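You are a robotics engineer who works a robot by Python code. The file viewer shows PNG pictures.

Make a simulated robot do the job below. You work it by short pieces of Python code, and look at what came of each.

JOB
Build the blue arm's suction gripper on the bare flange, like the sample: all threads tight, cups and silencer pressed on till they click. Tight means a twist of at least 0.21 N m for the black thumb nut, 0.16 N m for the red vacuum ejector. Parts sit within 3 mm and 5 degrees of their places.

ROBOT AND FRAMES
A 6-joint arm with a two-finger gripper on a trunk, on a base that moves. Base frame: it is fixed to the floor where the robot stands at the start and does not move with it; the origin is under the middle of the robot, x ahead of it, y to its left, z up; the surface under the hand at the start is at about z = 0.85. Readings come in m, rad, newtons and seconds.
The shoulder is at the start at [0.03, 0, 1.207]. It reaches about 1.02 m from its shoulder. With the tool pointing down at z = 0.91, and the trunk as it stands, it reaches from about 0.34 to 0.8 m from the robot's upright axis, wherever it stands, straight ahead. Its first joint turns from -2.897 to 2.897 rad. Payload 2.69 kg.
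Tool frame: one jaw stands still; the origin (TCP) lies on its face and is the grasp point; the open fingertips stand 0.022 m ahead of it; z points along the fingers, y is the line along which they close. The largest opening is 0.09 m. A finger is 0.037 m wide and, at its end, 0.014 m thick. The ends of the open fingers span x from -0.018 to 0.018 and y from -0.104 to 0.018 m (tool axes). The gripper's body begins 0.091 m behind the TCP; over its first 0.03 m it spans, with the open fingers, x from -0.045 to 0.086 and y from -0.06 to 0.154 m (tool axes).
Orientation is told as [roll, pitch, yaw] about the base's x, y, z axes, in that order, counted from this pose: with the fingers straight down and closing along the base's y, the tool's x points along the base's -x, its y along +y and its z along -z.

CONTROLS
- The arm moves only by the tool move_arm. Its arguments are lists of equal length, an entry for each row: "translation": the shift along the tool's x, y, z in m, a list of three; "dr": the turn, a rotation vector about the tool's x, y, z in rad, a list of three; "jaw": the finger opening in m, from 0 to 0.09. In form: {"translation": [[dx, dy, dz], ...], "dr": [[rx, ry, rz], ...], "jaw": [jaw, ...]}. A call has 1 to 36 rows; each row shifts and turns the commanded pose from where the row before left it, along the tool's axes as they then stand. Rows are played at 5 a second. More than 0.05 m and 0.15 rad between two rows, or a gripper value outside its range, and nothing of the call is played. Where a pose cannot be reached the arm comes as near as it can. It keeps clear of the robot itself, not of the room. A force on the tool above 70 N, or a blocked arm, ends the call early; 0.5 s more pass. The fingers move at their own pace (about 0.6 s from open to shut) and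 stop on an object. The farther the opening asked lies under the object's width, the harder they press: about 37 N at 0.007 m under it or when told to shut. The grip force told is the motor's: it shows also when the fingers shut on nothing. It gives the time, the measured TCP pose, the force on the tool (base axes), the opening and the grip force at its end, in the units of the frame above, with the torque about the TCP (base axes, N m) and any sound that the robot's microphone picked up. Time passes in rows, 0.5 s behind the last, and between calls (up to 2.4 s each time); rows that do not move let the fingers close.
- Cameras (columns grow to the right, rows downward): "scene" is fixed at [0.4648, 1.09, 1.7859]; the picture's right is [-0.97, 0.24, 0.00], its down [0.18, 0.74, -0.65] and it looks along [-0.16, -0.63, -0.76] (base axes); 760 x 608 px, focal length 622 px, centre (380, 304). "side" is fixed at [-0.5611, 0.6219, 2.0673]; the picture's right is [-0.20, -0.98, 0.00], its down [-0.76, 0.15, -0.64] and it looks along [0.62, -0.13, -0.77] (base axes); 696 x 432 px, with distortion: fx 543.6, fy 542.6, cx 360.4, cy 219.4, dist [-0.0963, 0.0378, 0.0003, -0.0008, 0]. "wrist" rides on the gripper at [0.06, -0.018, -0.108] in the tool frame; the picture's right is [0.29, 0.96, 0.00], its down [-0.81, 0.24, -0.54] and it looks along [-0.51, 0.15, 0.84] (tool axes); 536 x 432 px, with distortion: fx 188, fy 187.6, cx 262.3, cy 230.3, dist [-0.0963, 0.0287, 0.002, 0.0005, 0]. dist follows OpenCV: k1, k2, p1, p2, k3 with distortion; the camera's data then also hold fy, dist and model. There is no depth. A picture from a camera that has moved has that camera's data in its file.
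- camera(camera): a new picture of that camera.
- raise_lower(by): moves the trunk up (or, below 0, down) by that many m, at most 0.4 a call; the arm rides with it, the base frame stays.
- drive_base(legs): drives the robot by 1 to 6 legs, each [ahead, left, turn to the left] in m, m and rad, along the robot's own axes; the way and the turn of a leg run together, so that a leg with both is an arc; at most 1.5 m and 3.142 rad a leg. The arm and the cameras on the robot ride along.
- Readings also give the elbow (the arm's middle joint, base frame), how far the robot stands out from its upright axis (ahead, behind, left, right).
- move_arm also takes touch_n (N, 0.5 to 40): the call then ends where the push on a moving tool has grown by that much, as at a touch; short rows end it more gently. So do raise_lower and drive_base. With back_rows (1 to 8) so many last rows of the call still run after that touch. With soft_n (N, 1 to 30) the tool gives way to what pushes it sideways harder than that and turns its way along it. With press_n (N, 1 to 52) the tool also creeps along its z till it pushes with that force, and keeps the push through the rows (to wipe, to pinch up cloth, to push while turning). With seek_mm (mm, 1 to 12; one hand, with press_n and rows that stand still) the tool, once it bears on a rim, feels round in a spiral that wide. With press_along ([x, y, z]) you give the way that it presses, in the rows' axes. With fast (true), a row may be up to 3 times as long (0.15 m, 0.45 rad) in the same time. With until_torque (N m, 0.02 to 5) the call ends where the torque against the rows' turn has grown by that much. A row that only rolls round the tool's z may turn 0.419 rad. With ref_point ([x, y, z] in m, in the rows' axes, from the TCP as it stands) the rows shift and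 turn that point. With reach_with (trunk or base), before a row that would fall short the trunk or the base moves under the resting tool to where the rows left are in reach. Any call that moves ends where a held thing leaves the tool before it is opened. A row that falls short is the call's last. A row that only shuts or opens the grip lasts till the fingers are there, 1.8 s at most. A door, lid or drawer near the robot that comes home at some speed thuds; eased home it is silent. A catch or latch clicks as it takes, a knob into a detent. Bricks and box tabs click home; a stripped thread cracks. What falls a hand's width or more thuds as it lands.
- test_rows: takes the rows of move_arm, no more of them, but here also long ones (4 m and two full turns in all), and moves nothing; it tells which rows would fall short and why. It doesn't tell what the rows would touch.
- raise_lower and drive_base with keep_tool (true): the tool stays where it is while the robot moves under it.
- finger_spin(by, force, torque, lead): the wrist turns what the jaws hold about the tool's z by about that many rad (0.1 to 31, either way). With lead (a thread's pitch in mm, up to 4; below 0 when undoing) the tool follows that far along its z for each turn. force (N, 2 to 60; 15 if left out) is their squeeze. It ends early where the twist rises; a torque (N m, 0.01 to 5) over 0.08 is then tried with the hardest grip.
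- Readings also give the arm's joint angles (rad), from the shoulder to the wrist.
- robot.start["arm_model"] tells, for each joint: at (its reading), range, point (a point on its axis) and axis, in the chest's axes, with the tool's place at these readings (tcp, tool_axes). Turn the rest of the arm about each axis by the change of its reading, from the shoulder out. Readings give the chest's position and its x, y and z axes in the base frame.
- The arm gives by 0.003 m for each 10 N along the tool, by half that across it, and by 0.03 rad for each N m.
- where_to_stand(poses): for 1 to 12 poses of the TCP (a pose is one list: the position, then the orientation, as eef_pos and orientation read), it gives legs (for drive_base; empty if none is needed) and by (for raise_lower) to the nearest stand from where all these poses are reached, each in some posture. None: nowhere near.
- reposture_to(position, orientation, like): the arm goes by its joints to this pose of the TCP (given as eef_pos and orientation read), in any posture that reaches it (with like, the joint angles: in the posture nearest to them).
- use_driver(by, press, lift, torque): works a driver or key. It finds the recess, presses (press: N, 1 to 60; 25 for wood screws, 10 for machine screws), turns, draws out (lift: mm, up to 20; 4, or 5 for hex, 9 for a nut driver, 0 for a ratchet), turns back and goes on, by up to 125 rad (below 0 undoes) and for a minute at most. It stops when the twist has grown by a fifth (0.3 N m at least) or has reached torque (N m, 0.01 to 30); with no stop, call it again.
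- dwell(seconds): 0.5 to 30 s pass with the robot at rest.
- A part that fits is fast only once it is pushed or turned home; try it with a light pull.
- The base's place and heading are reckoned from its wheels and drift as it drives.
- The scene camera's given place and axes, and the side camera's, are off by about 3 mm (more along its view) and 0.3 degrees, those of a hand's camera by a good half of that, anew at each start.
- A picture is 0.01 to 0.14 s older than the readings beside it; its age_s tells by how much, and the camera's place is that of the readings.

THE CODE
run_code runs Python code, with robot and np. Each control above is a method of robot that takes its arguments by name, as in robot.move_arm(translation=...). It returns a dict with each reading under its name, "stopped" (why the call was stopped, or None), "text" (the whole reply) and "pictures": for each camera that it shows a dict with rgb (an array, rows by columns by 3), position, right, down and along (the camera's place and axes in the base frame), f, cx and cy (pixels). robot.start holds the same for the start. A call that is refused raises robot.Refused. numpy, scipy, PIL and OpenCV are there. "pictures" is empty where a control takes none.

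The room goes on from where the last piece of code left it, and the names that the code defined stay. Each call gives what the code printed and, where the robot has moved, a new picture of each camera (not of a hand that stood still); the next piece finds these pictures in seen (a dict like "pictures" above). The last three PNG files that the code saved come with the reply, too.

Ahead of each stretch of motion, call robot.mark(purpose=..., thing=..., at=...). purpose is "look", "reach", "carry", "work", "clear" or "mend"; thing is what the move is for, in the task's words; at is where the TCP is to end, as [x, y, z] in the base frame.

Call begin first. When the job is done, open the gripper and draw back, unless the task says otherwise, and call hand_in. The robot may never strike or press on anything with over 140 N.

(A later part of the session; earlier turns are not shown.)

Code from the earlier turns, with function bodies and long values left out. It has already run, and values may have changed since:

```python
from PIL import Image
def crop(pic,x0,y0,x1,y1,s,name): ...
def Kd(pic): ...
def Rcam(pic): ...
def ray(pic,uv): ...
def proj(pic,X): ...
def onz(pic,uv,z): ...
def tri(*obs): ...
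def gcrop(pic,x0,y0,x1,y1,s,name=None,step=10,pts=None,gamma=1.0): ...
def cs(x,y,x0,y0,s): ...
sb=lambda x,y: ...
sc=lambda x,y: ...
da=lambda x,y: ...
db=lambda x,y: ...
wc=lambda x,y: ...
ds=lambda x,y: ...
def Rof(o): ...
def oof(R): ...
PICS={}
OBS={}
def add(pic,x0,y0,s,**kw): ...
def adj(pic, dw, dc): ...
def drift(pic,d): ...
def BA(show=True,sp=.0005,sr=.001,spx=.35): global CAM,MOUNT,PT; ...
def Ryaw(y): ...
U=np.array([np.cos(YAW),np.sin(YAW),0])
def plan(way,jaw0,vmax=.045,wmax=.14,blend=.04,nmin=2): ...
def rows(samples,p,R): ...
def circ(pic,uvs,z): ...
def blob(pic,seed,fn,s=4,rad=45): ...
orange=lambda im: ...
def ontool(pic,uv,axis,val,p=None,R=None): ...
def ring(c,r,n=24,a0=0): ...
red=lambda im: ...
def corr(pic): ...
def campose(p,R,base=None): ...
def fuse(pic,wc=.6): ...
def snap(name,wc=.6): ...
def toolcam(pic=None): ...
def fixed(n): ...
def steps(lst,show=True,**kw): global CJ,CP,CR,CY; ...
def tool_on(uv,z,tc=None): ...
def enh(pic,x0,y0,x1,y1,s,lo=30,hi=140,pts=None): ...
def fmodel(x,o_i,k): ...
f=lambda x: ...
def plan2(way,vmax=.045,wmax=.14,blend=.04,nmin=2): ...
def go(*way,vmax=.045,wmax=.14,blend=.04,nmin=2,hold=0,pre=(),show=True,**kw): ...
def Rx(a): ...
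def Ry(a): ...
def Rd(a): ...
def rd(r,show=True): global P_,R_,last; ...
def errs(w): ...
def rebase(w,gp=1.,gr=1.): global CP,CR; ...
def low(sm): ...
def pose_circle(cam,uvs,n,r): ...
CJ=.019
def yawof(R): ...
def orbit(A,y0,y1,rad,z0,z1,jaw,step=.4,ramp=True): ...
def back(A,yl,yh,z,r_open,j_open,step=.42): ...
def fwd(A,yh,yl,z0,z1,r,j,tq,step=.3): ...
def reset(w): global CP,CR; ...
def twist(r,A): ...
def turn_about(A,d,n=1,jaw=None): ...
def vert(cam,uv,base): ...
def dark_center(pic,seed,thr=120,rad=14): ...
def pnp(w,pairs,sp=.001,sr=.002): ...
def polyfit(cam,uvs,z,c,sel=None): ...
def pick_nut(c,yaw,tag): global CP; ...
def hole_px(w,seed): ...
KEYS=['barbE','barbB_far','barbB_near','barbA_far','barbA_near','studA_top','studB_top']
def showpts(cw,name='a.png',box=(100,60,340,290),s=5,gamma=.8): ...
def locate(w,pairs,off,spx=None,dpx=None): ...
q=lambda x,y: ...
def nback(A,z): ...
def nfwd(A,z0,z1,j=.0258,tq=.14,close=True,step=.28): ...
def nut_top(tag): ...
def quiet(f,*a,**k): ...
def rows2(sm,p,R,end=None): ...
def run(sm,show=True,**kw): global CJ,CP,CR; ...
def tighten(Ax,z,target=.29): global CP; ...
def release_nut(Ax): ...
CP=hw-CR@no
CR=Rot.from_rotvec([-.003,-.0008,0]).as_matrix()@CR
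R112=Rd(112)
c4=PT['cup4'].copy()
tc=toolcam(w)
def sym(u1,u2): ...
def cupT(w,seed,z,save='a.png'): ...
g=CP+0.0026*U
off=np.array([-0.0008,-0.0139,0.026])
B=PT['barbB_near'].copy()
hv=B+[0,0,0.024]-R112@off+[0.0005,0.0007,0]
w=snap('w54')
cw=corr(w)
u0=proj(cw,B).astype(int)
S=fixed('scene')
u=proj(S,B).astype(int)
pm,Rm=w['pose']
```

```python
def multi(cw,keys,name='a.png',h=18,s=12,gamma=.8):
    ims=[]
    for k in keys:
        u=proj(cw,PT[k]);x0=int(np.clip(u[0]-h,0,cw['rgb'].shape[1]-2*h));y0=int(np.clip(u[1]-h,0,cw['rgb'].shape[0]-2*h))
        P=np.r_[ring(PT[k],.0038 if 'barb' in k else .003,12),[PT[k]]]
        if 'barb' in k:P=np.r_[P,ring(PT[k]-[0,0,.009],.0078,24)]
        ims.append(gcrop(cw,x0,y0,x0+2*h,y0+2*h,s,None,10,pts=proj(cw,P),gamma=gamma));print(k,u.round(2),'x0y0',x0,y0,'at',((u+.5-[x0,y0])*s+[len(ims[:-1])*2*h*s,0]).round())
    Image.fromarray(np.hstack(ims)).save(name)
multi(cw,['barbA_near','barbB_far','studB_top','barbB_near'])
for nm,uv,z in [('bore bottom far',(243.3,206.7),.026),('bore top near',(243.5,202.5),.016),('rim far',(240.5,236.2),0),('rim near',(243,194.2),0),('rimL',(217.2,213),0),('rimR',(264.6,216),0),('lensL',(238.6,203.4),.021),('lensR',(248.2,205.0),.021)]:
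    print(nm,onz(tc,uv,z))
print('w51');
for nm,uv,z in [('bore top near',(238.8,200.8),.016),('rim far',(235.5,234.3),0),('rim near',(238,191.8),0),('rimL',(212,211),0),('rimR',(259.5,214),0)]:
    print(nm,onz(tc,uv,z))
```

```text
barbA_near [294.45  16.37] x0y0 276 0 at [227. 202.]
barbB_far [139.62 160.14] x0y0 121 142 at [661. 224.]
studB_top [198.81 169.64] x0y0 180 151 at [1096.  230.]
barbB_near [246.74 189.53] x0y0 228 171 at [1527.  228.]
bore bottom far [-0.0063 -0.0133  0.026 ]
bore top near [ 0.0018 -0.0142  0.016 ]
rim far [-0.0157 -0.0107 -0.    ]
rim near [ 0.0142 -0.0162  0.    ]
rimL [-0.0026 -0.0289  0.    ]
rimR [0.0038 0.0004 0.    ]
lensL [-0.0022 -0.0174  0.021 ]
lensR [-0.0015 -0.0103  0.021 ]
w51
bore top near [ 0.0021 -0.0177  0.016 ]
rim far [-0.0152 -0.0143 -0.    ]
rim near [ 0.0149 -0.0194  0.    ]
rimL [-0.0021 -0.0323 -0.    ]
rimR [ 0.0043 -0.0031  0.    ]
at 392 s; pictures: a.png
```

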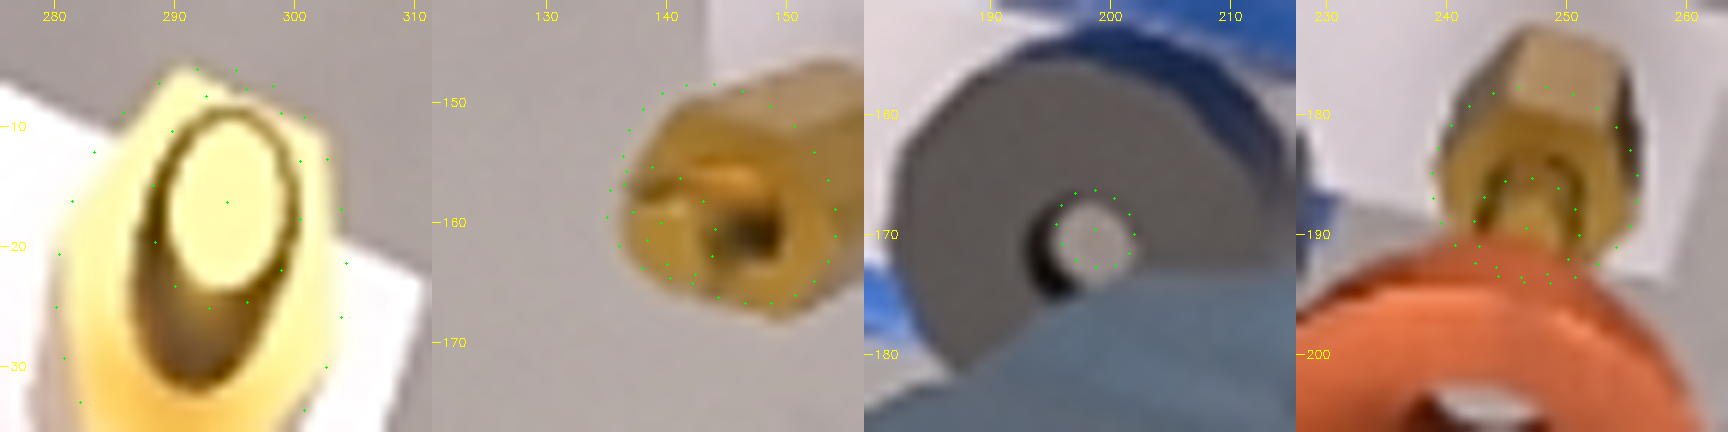

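```python
ims=[]
for n,(x0,y0) in [('w50',(229,177)),('w51',(226,194)),('w53',(230,196)),('w54',(230,196))]:
    ims.append(gcrop(PICS[n],x0,y0,x0+24,y0+24,18,None,4,gamma=.45 if n!='w54' else 1))
Image.fromarray(np.hstack(ims)).save('a.png')
c51=corr(PICS['w51'])
gcrop(c51,230,72,300,148,12,'b.png',10,pts=proj(c51,np.r_[ring([0.3569,0.3211,0.8625],.004),ring([0.3569,0.3211,0.8885],.015)]),gamma=.6)
add('w54',276,0,12,barbA_near=(227,203));add('w54',121,142,12,barbB_far=(662-432,240));add('w54',180,151,12,studB_top=(1093-864,239));add('w54',228,171,12,barbB_near=(1527-1296,243))
old={k:v.copy() for k,v in PT.items()};oldM=MOUNT.copy()
quiet(BA,sp=.0006,sr=.0015)
for k in KEYS:print(k,PT[k],(PT[k]-old[k])*1000)
print(MOUNT-oldM)
```

```text
barbE [0.2805 0.6164 0.9408] [ 0.0115 -0.0143  0.0547]
barbB_far [0.3004 0.6865 0.9523] [-0.1232  0.1925 -0.0481]
barbB_near [0.2147 0.6529 0.9523] [-0.1288  0.1458 -0.0242]
barbA_far [0.3442 0.5791 0.9513] [ 0.0624  0.2191 -0.0809]
barbA_near [0.2584 0.5453 0.9512] [ 0.0194 -0.1134  0.4957]
studA_top [0.3023 0.5625 0.9355] [0.0045 0.0329 0.0156]
studB_top [0.2585 0.6701 0.9353] [0.0141 0.0326 0.0459]
[ 0.     -0.     -0.     -0.0001 -0.0001  0.    ]
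at 392 s; pictures: a.png, b.png
```

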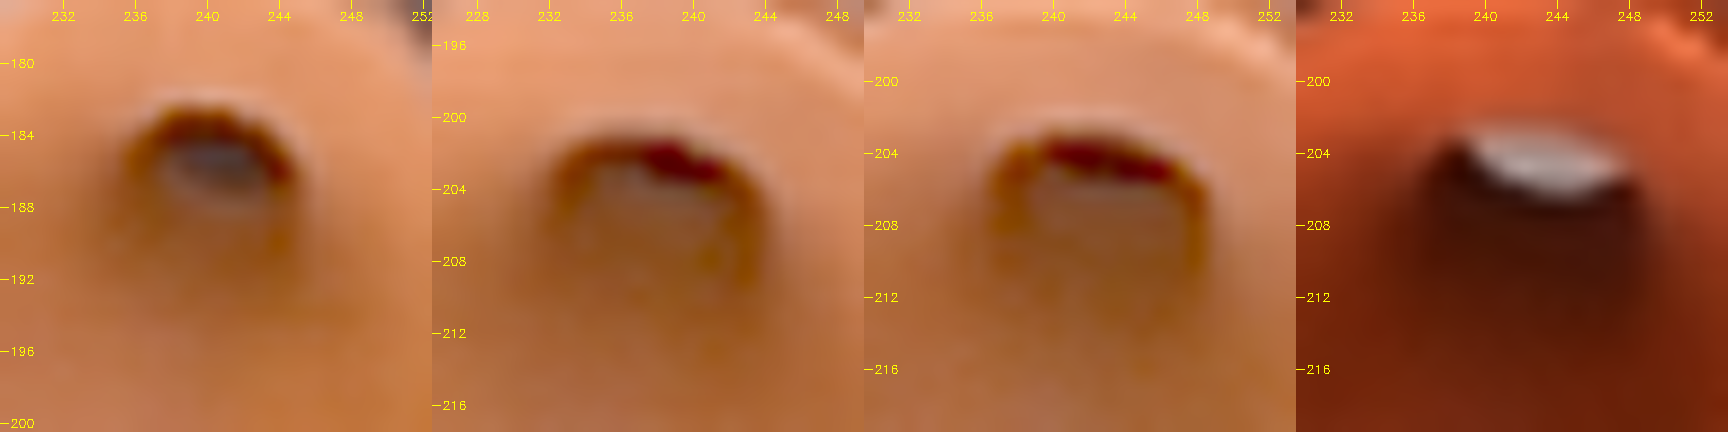

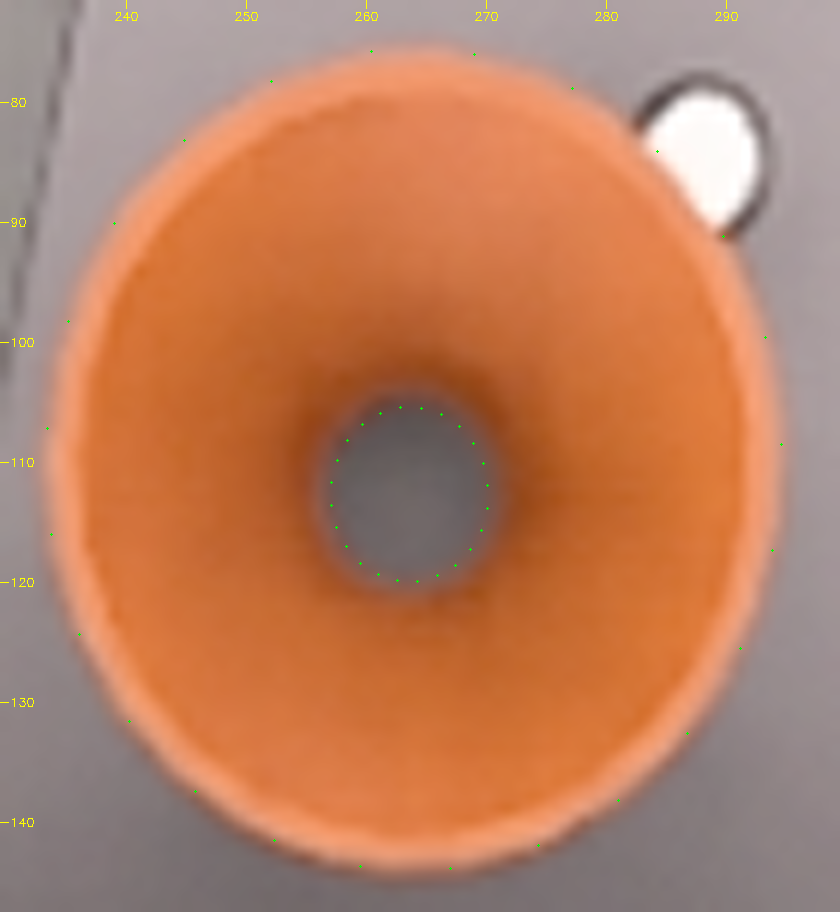

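```python
off=np.array([-0.0012,-0.0140,0.0255])
pairs=[(PT[k],OBS[k]['w54']) for k in ['barbA_near','barbB_far','studB_top','barbB_near']]
X=locate(w,pairs,off);B=PT['barbB_near'].copy();print(X,B,(B-X)*1000, 'tool',R112.T@(B-X)*1000)
print('direct',onz(toolcam(w),OBS['barbB_near']['w54'],.0505))
```

```text
loc-cmd [ 0.2021 -1.2987 -0.1782] [-0.99   -0.0549 -1.7095] res [ 0.07  0.08 -0.14 -0.1   0.08  0.09 -0.03 -0.16]
[0.2156 0.6525 0.9766] [0.2147 0.6529 0.9523] [ -0.808    0.3582 -24.2921] tool [-0.6348  0.615  24.2921]
direct [-0.0023 -0.0133  0.0505]
at 392 s; pictures: none, as the robot has not moved
```

```python
g=CP+(B-X)+[0,0,0.002]
robot.mark(purpose='carry',thing='suction cup',at=g.tolist())
r=go((g,R112,0.022),vmax=.015)
w=snap('w55');cw=corr(w);print(errs(w)*1000)
multi(cw,['barbA_near','barbB_far','studB_top','barbB_near'])
def scv(w,B,name='c.png'):
    S=fixed('scene');u=proj(S,B).astype(int);pm,Rm=w['pose']
    a=gcrop(S,u[0]-30,u[1]-35,u[0]+30,u[1]+20,12,None,10,pts=proj(S,np.r_[ring(pm+Rm@off,.008,12),ring(pm+Rm@off+[0,0,.026],.015),[B]]),gamma=.8)
    D=fixed('side');u=proj(D,B).astype(int)
    b=gcrop(D,u[0]-30,u[1]-35,u[0]+30,u[1]+20,12,None,10,pts=proj(D,np.r_[ring(pm+Rm@off,.008,12),ring(pm+Rm@off+[0,0,.026],.015),[B]]),gamma=.8)
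    Image.fromarray(np.hstack([a,b])).save(name)
scv(w,B)
```

```text
time: 392.8 | eef_pos: [0.2009, 0.647, 0.9805] | orientation: [0.0, 0.004, 1.953] | wrist_force: [0.0, -1.3, -0.3] | wrist_torque: [0.01, -0.03, -0.01] | opening: 0.0256 | grasp_force: 22.1 | joint angles: [-1.063, 0.634, 0.0, 1.918, -0.002, 0.588, -0.888] | joints allow a turn about the tool's z of: [3.84, -2.094] | chest position: [-0.0795, 0.1988, 1.2062]
cmd [0.202  0.6478 0.98  ] meas-cmd [-0.0011 -0.0008  0.0005] rot [-0.0037 -0.0015 -0.0018] F tool [1.2053 0.487  0.3   ]
cam-cmd [-0.0007 -0.0009 -0.0001]
[[-1.1287 -0.8434  0.5479 -3.7154 -1.5182 -1.7944]
 [-0.7006 -0.9458 -0.1493 -1.7895 -0.2808  0.2247]]
barbA_near [302.08 -13.29] x0y0 284 0 at [ 223. -153.]
barbB_far [121.66 165.48] x0y0 103 147 at [662. 228.]
studB_top [190.2  175.23] x0y0 172 157 at [1088.  225.]
barbB_near [244.29 198.46] x0y0 226 180 at [1522.  228.]
at 393 s; pictures: scene, wrist, side, a.png, c.png
```

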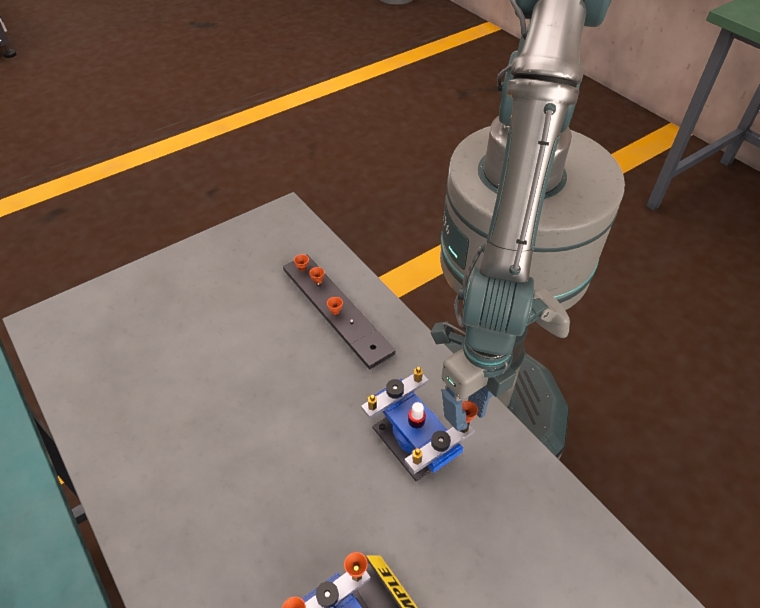

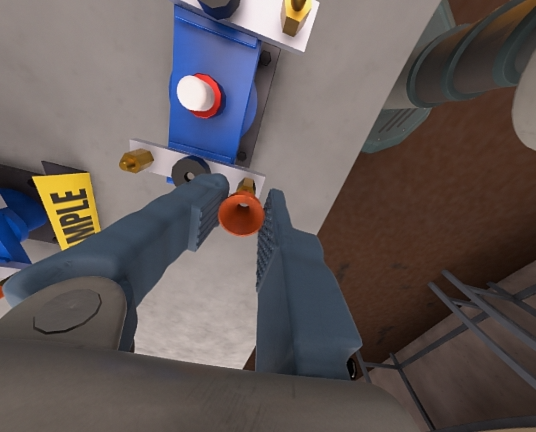

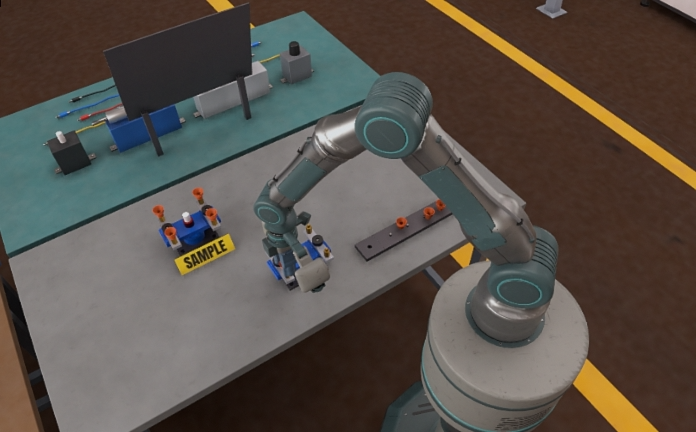

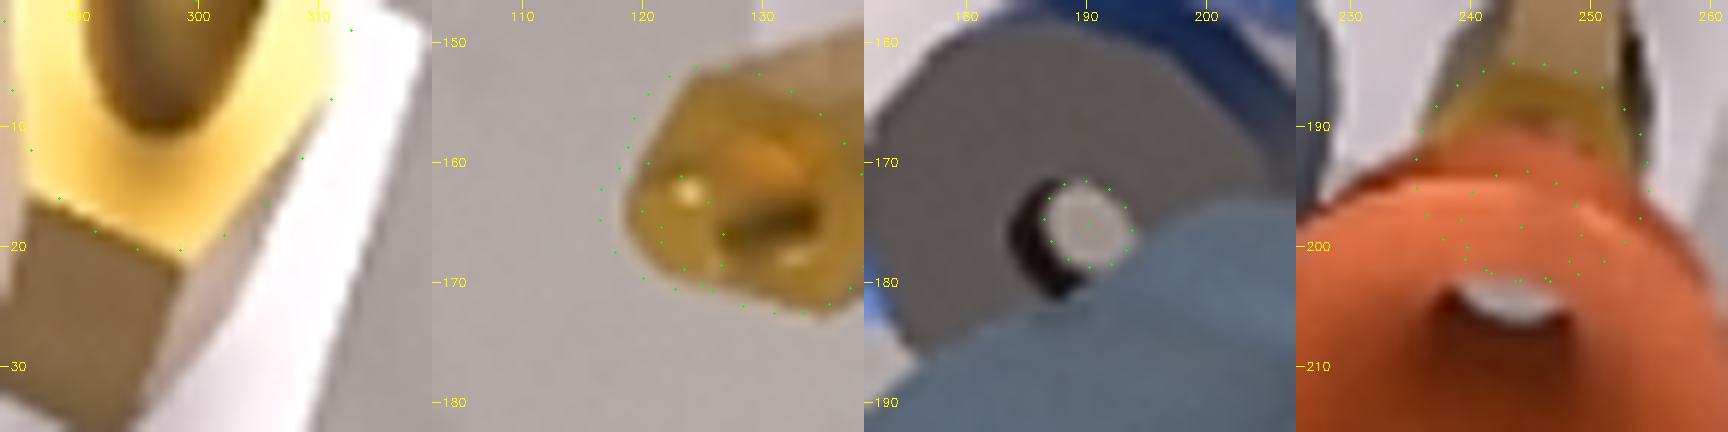

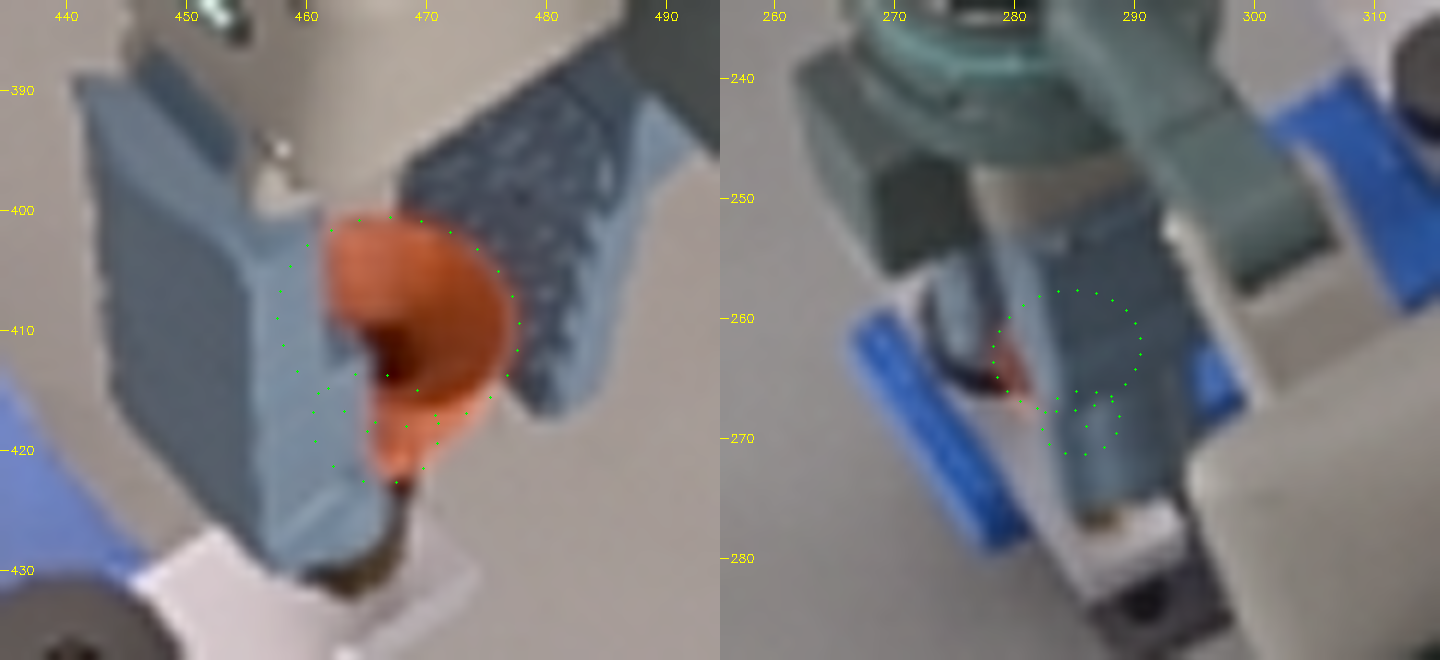

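```python
pairs=[(PT['studB_top'],cs(1087-864,224,172,157,12)),(PT['barbB_far'],cs(668-432,230,103,147,12))]
X=locate(w,pairs,off);print((B-X)*1000)
g=CP.copy();g[:2]+=0.8*(B-X)[:2]
zs=CP[2]-np.r_[0.0005,0.002,0.0035,0.005,0.0065,0.008,0.009,0.010,0.011,0.012,0.013]
robot.mark(purpose='work',thing='suction cup',at=[g[0],g[1],0.969])
r=run([(np.r_[g[:2],z],R112,0.022) for z in zs],touch_n=3.5)
if r['stopped']: CP[2]=P_[2]-0.0003
w=snap('w56');cw=corr(w);print(errs(w)*1000)
gcrop(cw,206,159,286,249,10,'a.png',10,pts=proj(cw,np.r_[ring(B,.004,12),[B]]),gamma=.8)
scv(w,B)
```

```text
loc-cmd [-0.4137 -0.6345  0.7199] [-1.0082 -0.4735 -0.6146] res [ 0.15  0.1  -0.13 -0.08]
[ 0.5856 -0.6509 -2.8953]
time: 395.6 | eef_pos: [0.2016, 0.6459, 0.9687] | orientation: [0.0, 0.004, 1.953] | wrist_force: [0.3, 0.2, -0.8] | wrist_torque: [0.02, 0.0, 0.04] | opening: 0.0256 | grasp_force: 22.4 | joint angles: [-1.061, 0.656, 0.0, 1.918, -0.002, 0.565, -0.89] | joints allow a turn about the tool's z of: [3.84, -2.094] | chest position: [-0.0793, 0.1988, 1.2062] | heard: snap | stopped in row 11: the force on the tool changed by as much as was asked; the commanded pose now lies on the row's line, as far along as the tool got
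cmd [0.2025 0.6473 0.967 ] meas-cmd [-0.0009 -0.0014  0.0017] rot [-0.0037 -0.0015 -0.0018] F tool [-0.073  -0.3531  0.8   ]
cam-cmd [ 0.0007 -0.0012  0.0004]
[[-0.8761 -1.3694  0.3    -3.7154 -1.5182 -1.7944]
 [ 0.6934 -1.3413  0.3566 -2.8754 -0.105  -1.0116]]
at 396 s; pictures: scene, wrist, side, a.png, c.png
```

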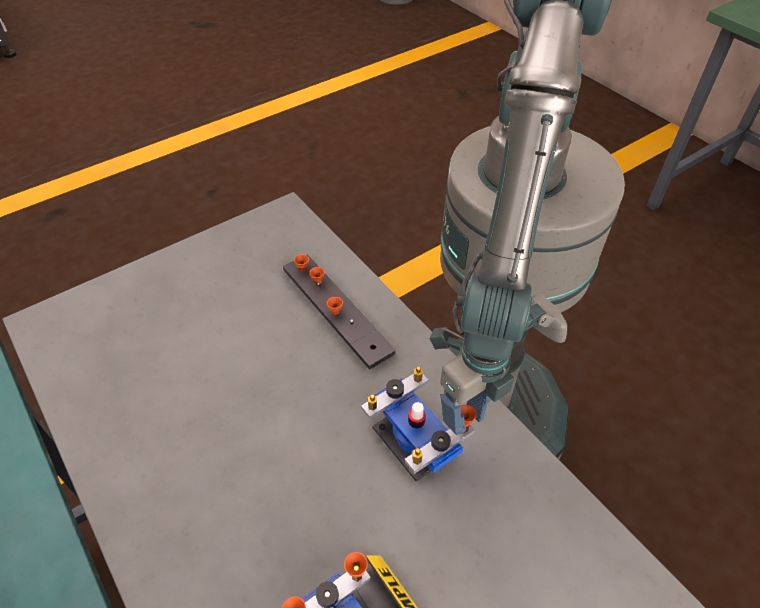

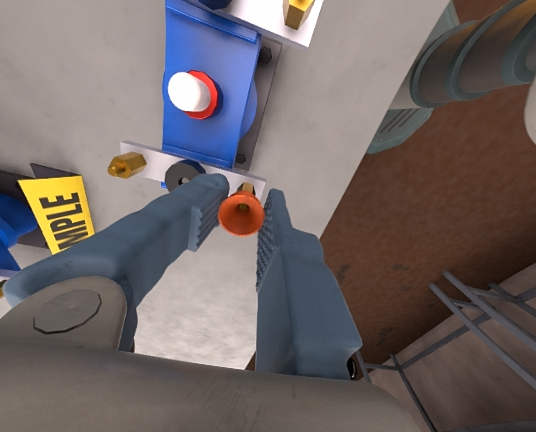

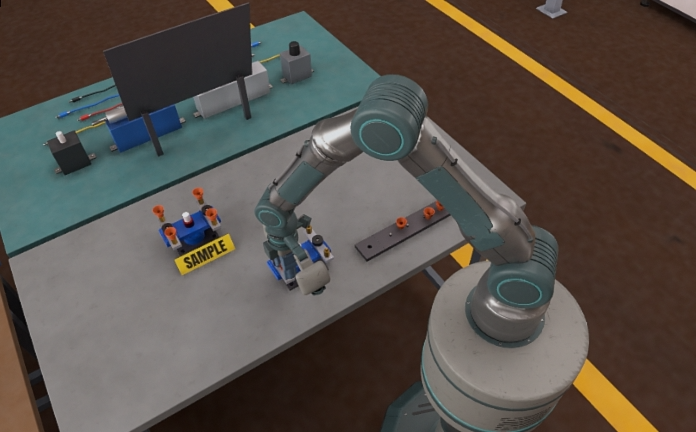

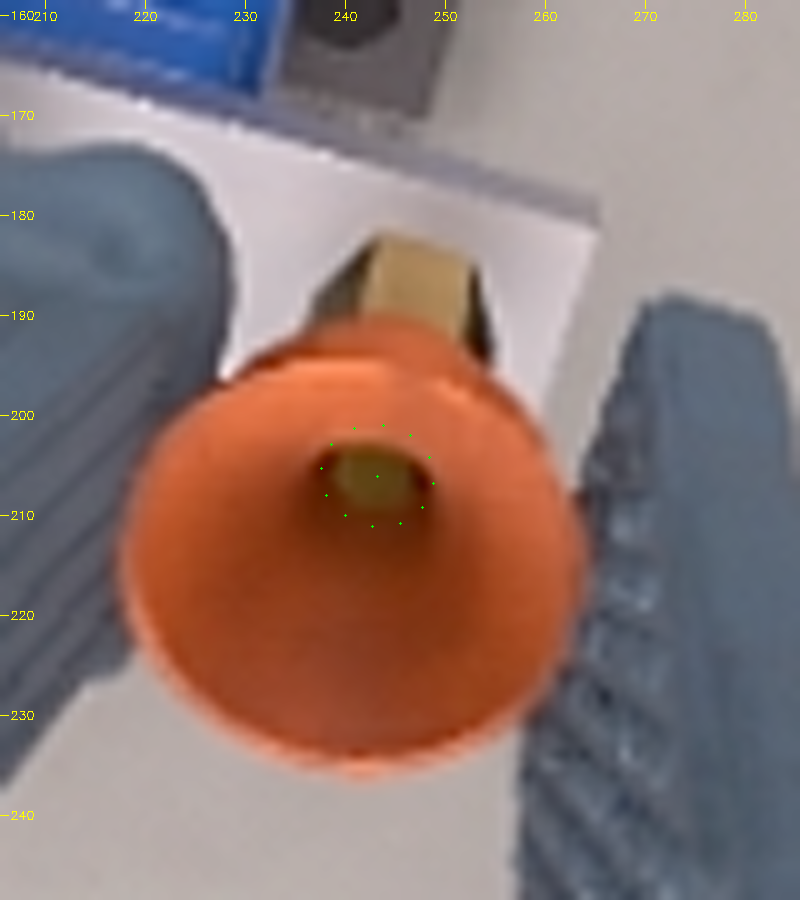

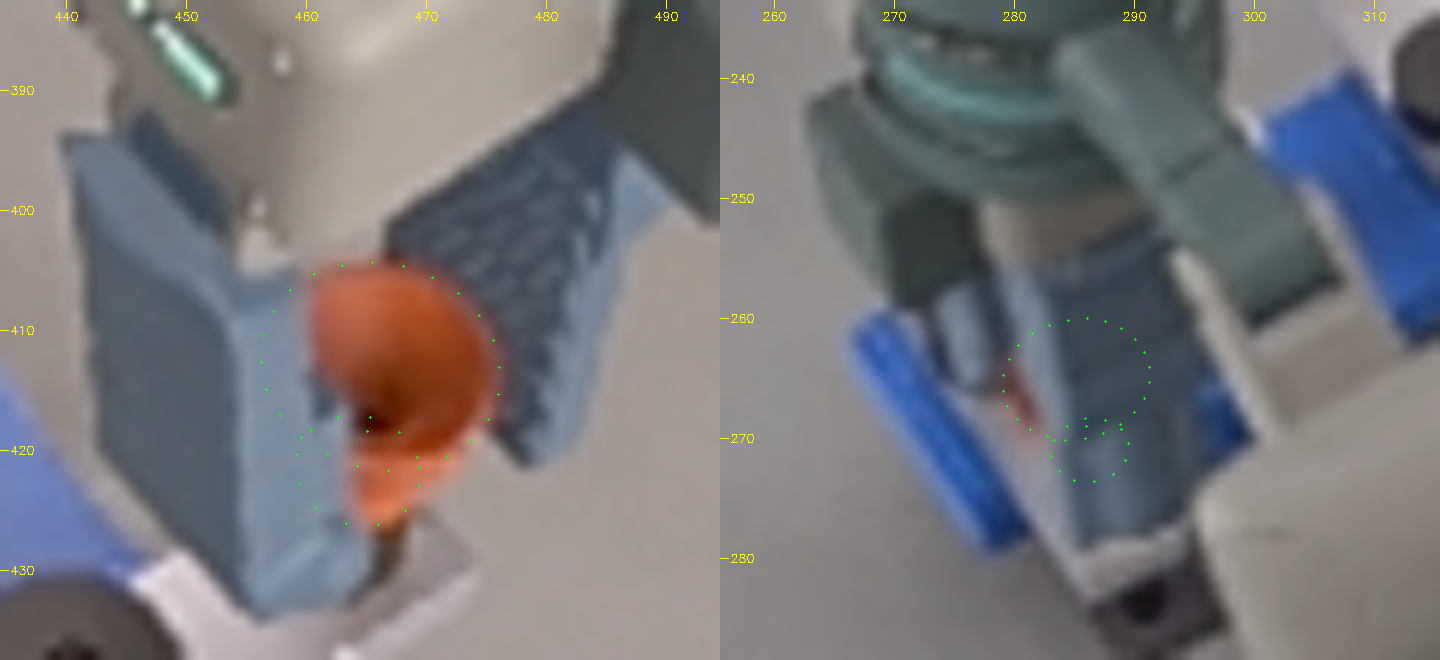

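```python
z0=CP[2];g=CP.copy()
robot.mark(purpose='work',thing='suction cup',at=g.tolist())
r=run([(g-[0,0,.0015],R112,0.022)]*3)
r=run([(g+[0,0,.0012],R112,0.022)]*3)
w=snap('w57');cw=corr(w)
gcrop(cw,206,159,286,249,10,'a.png',10,pts=proj(cw,np.r_[ring(B,.004,12),[B]]),gamma=.8);
```

```text
time: 396.3 | eef_pos: [0.2016, 0.6458, 0.9687] | orientation: [-0.002, 0.002, 1.955] | wrist_force: [-1.9, 1.5, 4.0] | mean force: [-1.77, 1.71, 2.89] | wrist_torque: [-0.04, 0.02, 0.0] | opening: 0.0256 | grasp_force: 22.0 | joint angles: [-1.059, 0.656, 0.0, 1.918, 0.0, 0.564, -0.894] | joints allow a turn about the tool's z of: [3.84, -2.094] | chest position: [-0.0799, 0.1988, 1.2063]
cmd [0.2025 0.6473 0.9669] meas-cmd [-0.0009 -0.0015  0.0018] rot [-0.0011 -0.0026  0.0002] F tool [-2.1026  1.1998 -3.9999]
time: 397.0 | eef_pos: [0.2016, 0.6458, 0.9687] | orientation: [0.0, 0.004, 1.955] | wrist_force: [-2.1, 2.8, -3.8] | mean force: [-2.14, 2.64, -4.11] | wrist_torque: [-0.05, 0.03, 0.01] | opening: 0.0256 | grasp_force: 22.1 | joint angles: [-1.059, 0.654, 0.0, 1.92, 0.0, 0.564, -0.894] | joints allow a turn about the tool's z of: [3.84, -2.094] | chest position: [-0.0782, 0.1999, 1.2056]
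cmd [0.2025 0.6473 0.9696] meas-cmd [-0.0009 -0.0015 -0.0009] rot [-0.0037 -0.0015  0.0002] F tool [-3.3828  0.898   3.8001]
cam-cmd [ 0.0009 -0.0013 -0.0008]
at 397 s; pictures: scene, wrist, side, a.png
```

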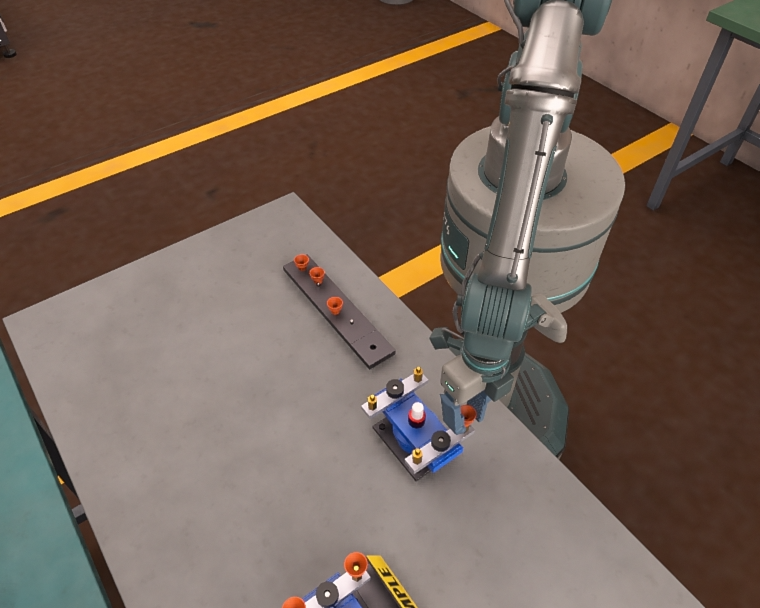

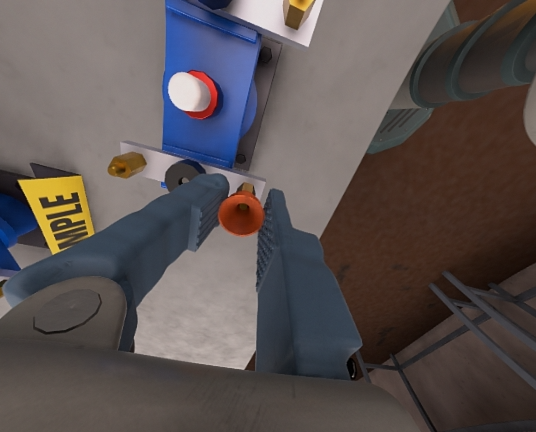

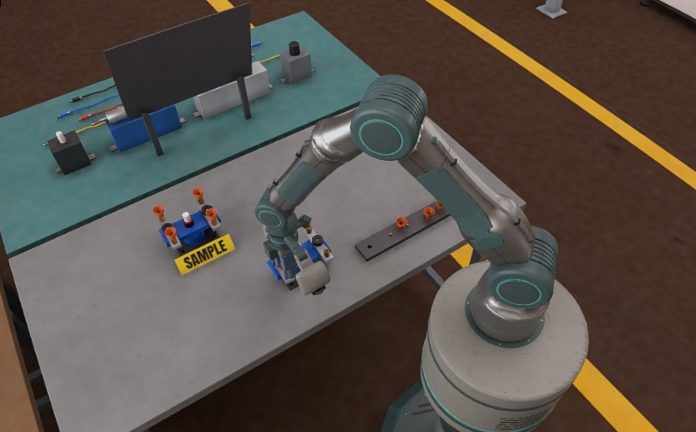

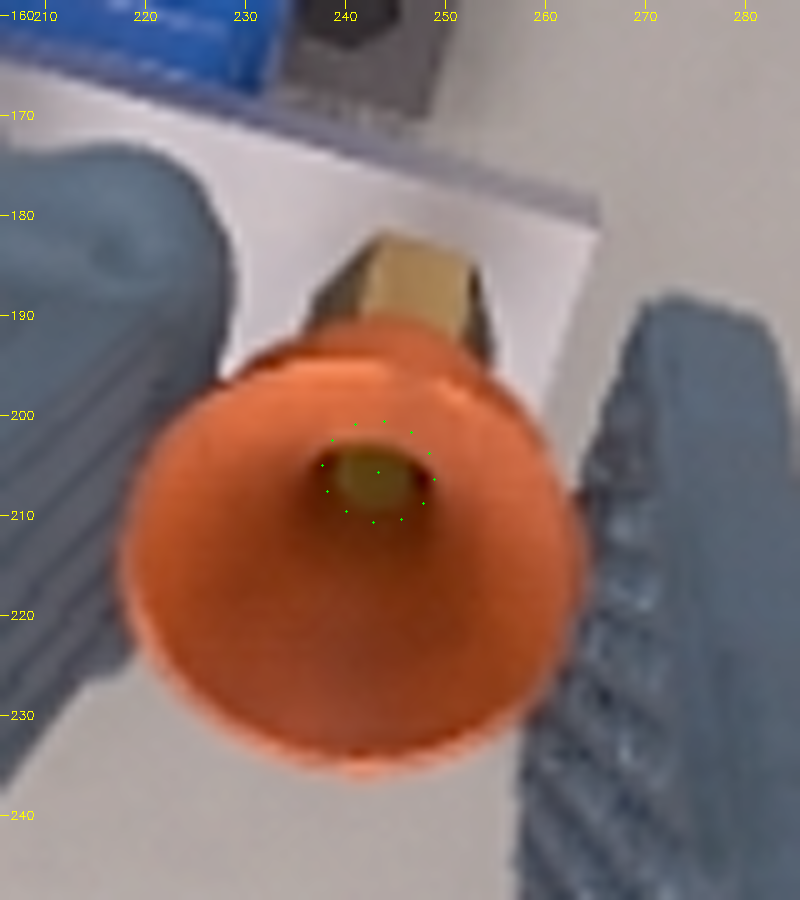

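```python
def release(ztop=1.015):
    p0=CP-[0,0,.0008];p1=p0-0.004*U;up=np.r_[p1[:2],ztop]
    robot.mark(purpose='clear',thing='suction cup',at=up.tolist())
    return go((up,R112,0.04),pre=[(p0,R112,0.04),(p0-0.002*U,R112,0.04),(p1,R112,0.04)])
def tocup(c):
    g=c-0.0185*U;g[2]=0.8885
    robot.mark(purpose='reach',thing='suction cup',at=g.tolist())
    sm=plan2([(CP,CR,CJ),(np.r_[g[:2],1.015],R112,0.04),(g,R112,0.04)],.045,.14,.08,2)
    print(np.array([s[0] for s in sm]))
    return run(sm)
release()
c3=np.array([0.3572,0.3208,0.8885])
tocup(c3)
w=snap('w58');cw=corr(w);print(errs(w)*1000)
ct=cupT(w,proj(cw,c3)+[0,8],0.8885)
cupT(w,proj(cw,PT['cup2'])+[0,15],0.8885,None)
S=fixed('scene');u=proj(S,B).astype(int);gcrop(S,u[0]-30,u[1]-35,u[0]+30,u[1]+20,12,'b.png',10,pts=proj(S,np.r_[ring(B-[0,0,.009],.008,12),ring(B+[0,0,.017],.015),[B]]),gamma=.8);
```

```text
time: 399.9 | eef_pos: [0.1974, 0.6438, 1.0148] | orientation: [0.0, 0.004, 1.953] | wrist_force: [0.2, 0.1, 1.1] | wrist_torque: [0.01, 0.0, -0.02] | opening: 0.0395 | grasp_force: 0.0 | joint angles: [-1.066, 0.564, 0.0, 1.923, -0.002, 0.654, -0.885] | joints allow a turn about the tool's z of: [3.84, -2.094] | chest position: [-0.0787, 0.1998, 1.2059]
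cmd [0.1988 0.6458 1.015 ] meas-cmd [-0.0014 -0.002  -0.0002] rot [-0.0037 -0.0015 -0.0018] F tool [-0.0178 -0.2229 -1.1   ]
[[0.2054 0.6302 1.015 ]
 [0.2186 0.5992 1.015 ]
 [0.2351 0.5604 1.015 ]
 [0.2516 0.5215 1.015 ]
 [0.2682 0.4827 1.015 ]
 [0.2847 0.4439 1.015 ]
 [0.3012 0.4051 1.015 ]
 [0.3177 0.3663 1.0134]
 [0.3328 0.3309 0.9978]
 [0.3399 0.3143 0.9608]
 [0.34   0.3139 0.9247]
 [0.34   0.3139 0.9006]
 [0.34   0.3139 0.8885]]
time: 402.9 | eef_pos: [0.3395, 0.3139, 0.8909] | orientation: [0.0, 0.004, 1.953] | wrist_force: [-0.1, 0.3, 0.9] | wrist_torque: [-0.02, 0.01, 0.0] | opening: 0.0395 | grasp_force: 0.0 | joint angles: [-0.293, 0.705, 0.0, 2.244, -0.012, 0.19, -1.648] | joints allow a turn about the tool's z of: [4.712, -1.396] | chest position: [-0.0773, 0.1967, 1.2053]
cmd [0.3401 0.3138 0.8885] meas-cmd [-0.0006  0.0001  0.0024] rot [-0.0037 -0.0015 -0.0018] F tool [-0.3156 -0.0197 -0.9   ]
cam-cmd [ 0.0002 -0.0008  0.0025]
[[-0.6068  0.0504  2.405  -3.7154 -1.5182 -1.7944]
 [ 0.2182 -0.9914  2.4103 -3.2424 -0.9666 -0.2389]]
cup [0.3578 0.3207 0.8885] 0.014897331577069533 0.00010351217338066431 n 99 129 tool [ 0.0002 -0.0191  0.001 ]
cup [0.3766 0.2348 0.8885] 0.0150392736512805 5.118913474464855e-05 n 167 168 tool [ 0.0868 -0.0044  0.0011]
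at 403 s; pictures: scene, wrist, side, a.png, b.png
```

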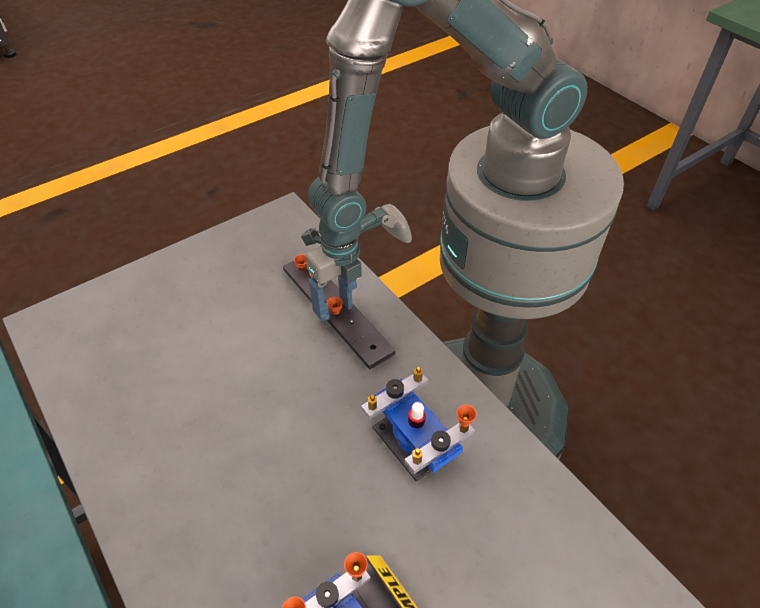

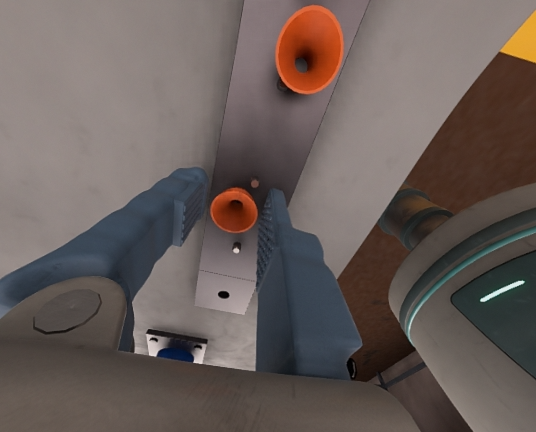

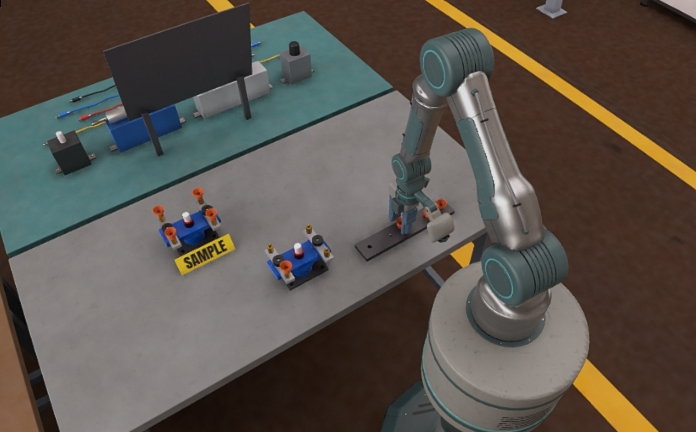

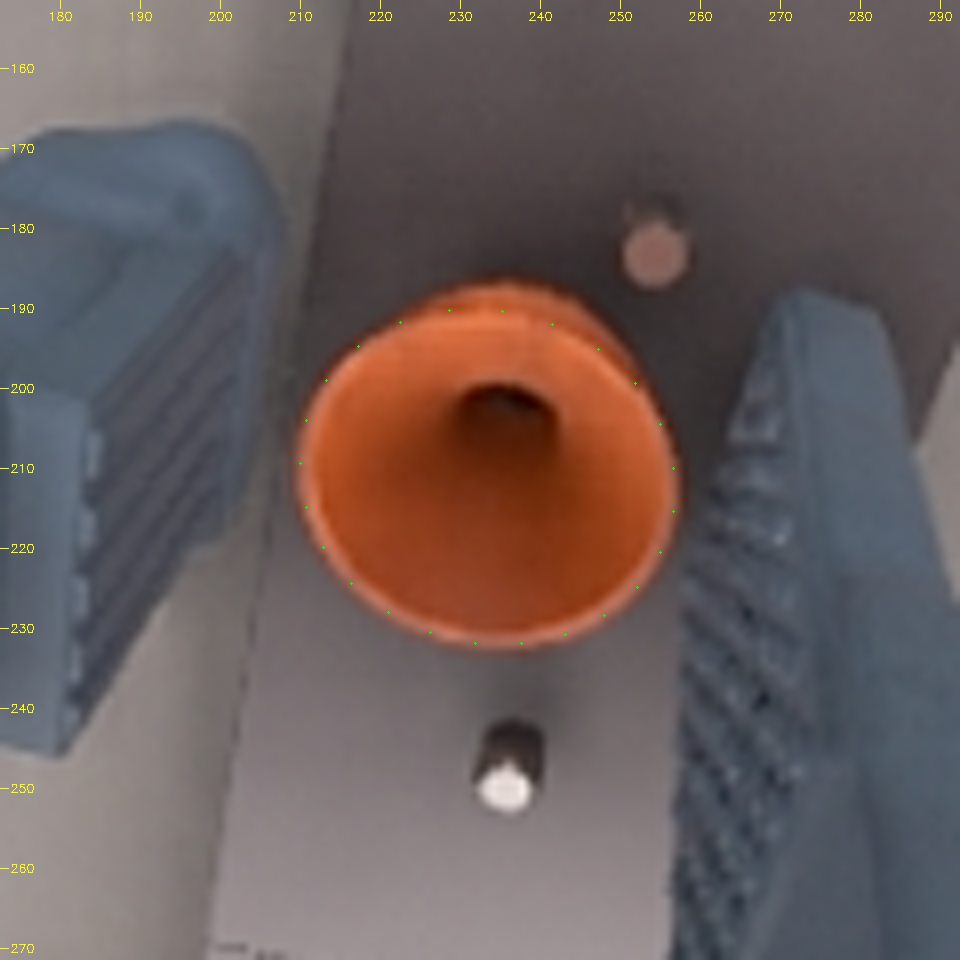

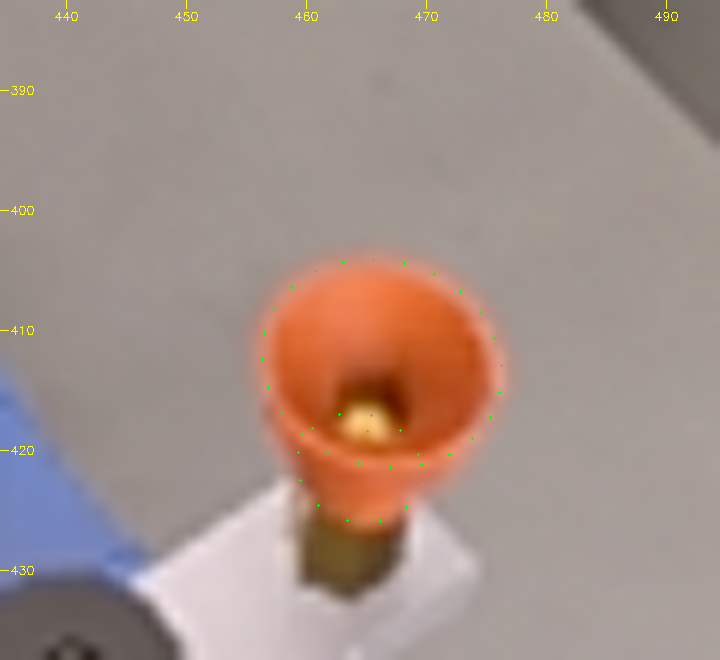

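```python
def grip(ty,dz=0):
    d=-ty-0.0149;g=CP+d*U+[0,0,dz]
    robot.mark(purpose='reach',thing='suction cup',at=g.tolist())
    return run([(CP+(g-CP)*.6,R112,0.035),(g,R112,0.035),(g,R112,0.026),(g,R112,0.022)])
r=grip(ct[2][1],-0.001)
w=snap('w59');cw=corr(w);print(errs(w)*1000)
cupT(w,proj(cw,c3)+[0,8],0.8885,None)
def cmp(n,ref='w53',name='a.png'):
    Image.fromarray(np.hstack([gcrop(PICS[k],206,179,276,249,12,None,10,gamma=.8) for k in (ref,n)])).save(name)
cmp('w59')
```

```text
time: 404.3 | eef_pos: [0.3436, 0.3155, 0.8897] | orientation: [-0.007, 0.002, 1.953] | wrist_force: [0.2, 0.8, 0.4] | mean force: [-0.19, 0.03, 0.35] | wrist_torque: [0.01, 0.04, 0.0] | opening: 0.0252 | grasp_force: 18.4 | joint angles: [-0.291, 0.709, 0.0, 2.236, -0.002, 0.187, -1.658] | joints allow a turn about the tool's z of: [4.712, -1.396] | chest position: [-0.0774, 0.1968, 1.2053]
cmd [0.344  0.3154 0.8875] meas-cmd [-0.0004  0.0001  0.0022] rot [ 0.0008 -0.0073 -0.0018] F tool [-0.6668 -0.4851 -0.4   ]
cam-cmd [-0.0013 -0.0016  0.002 ]
[[-0.4009  0.077   2.205   0.7562 -7.2632 -1.7874]
 [-0.827  -1.5279  1.8421  0.3384 -7.2998 -1.5184]]
cup [0.3561 0.321  0.8885] 0.014715506322129583 0.00020062878235651394 n 68 127 tool [-0.0008 -0.0138 -0.0001]
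at 404 s; pictures: scene, wrist, side, a.png
```

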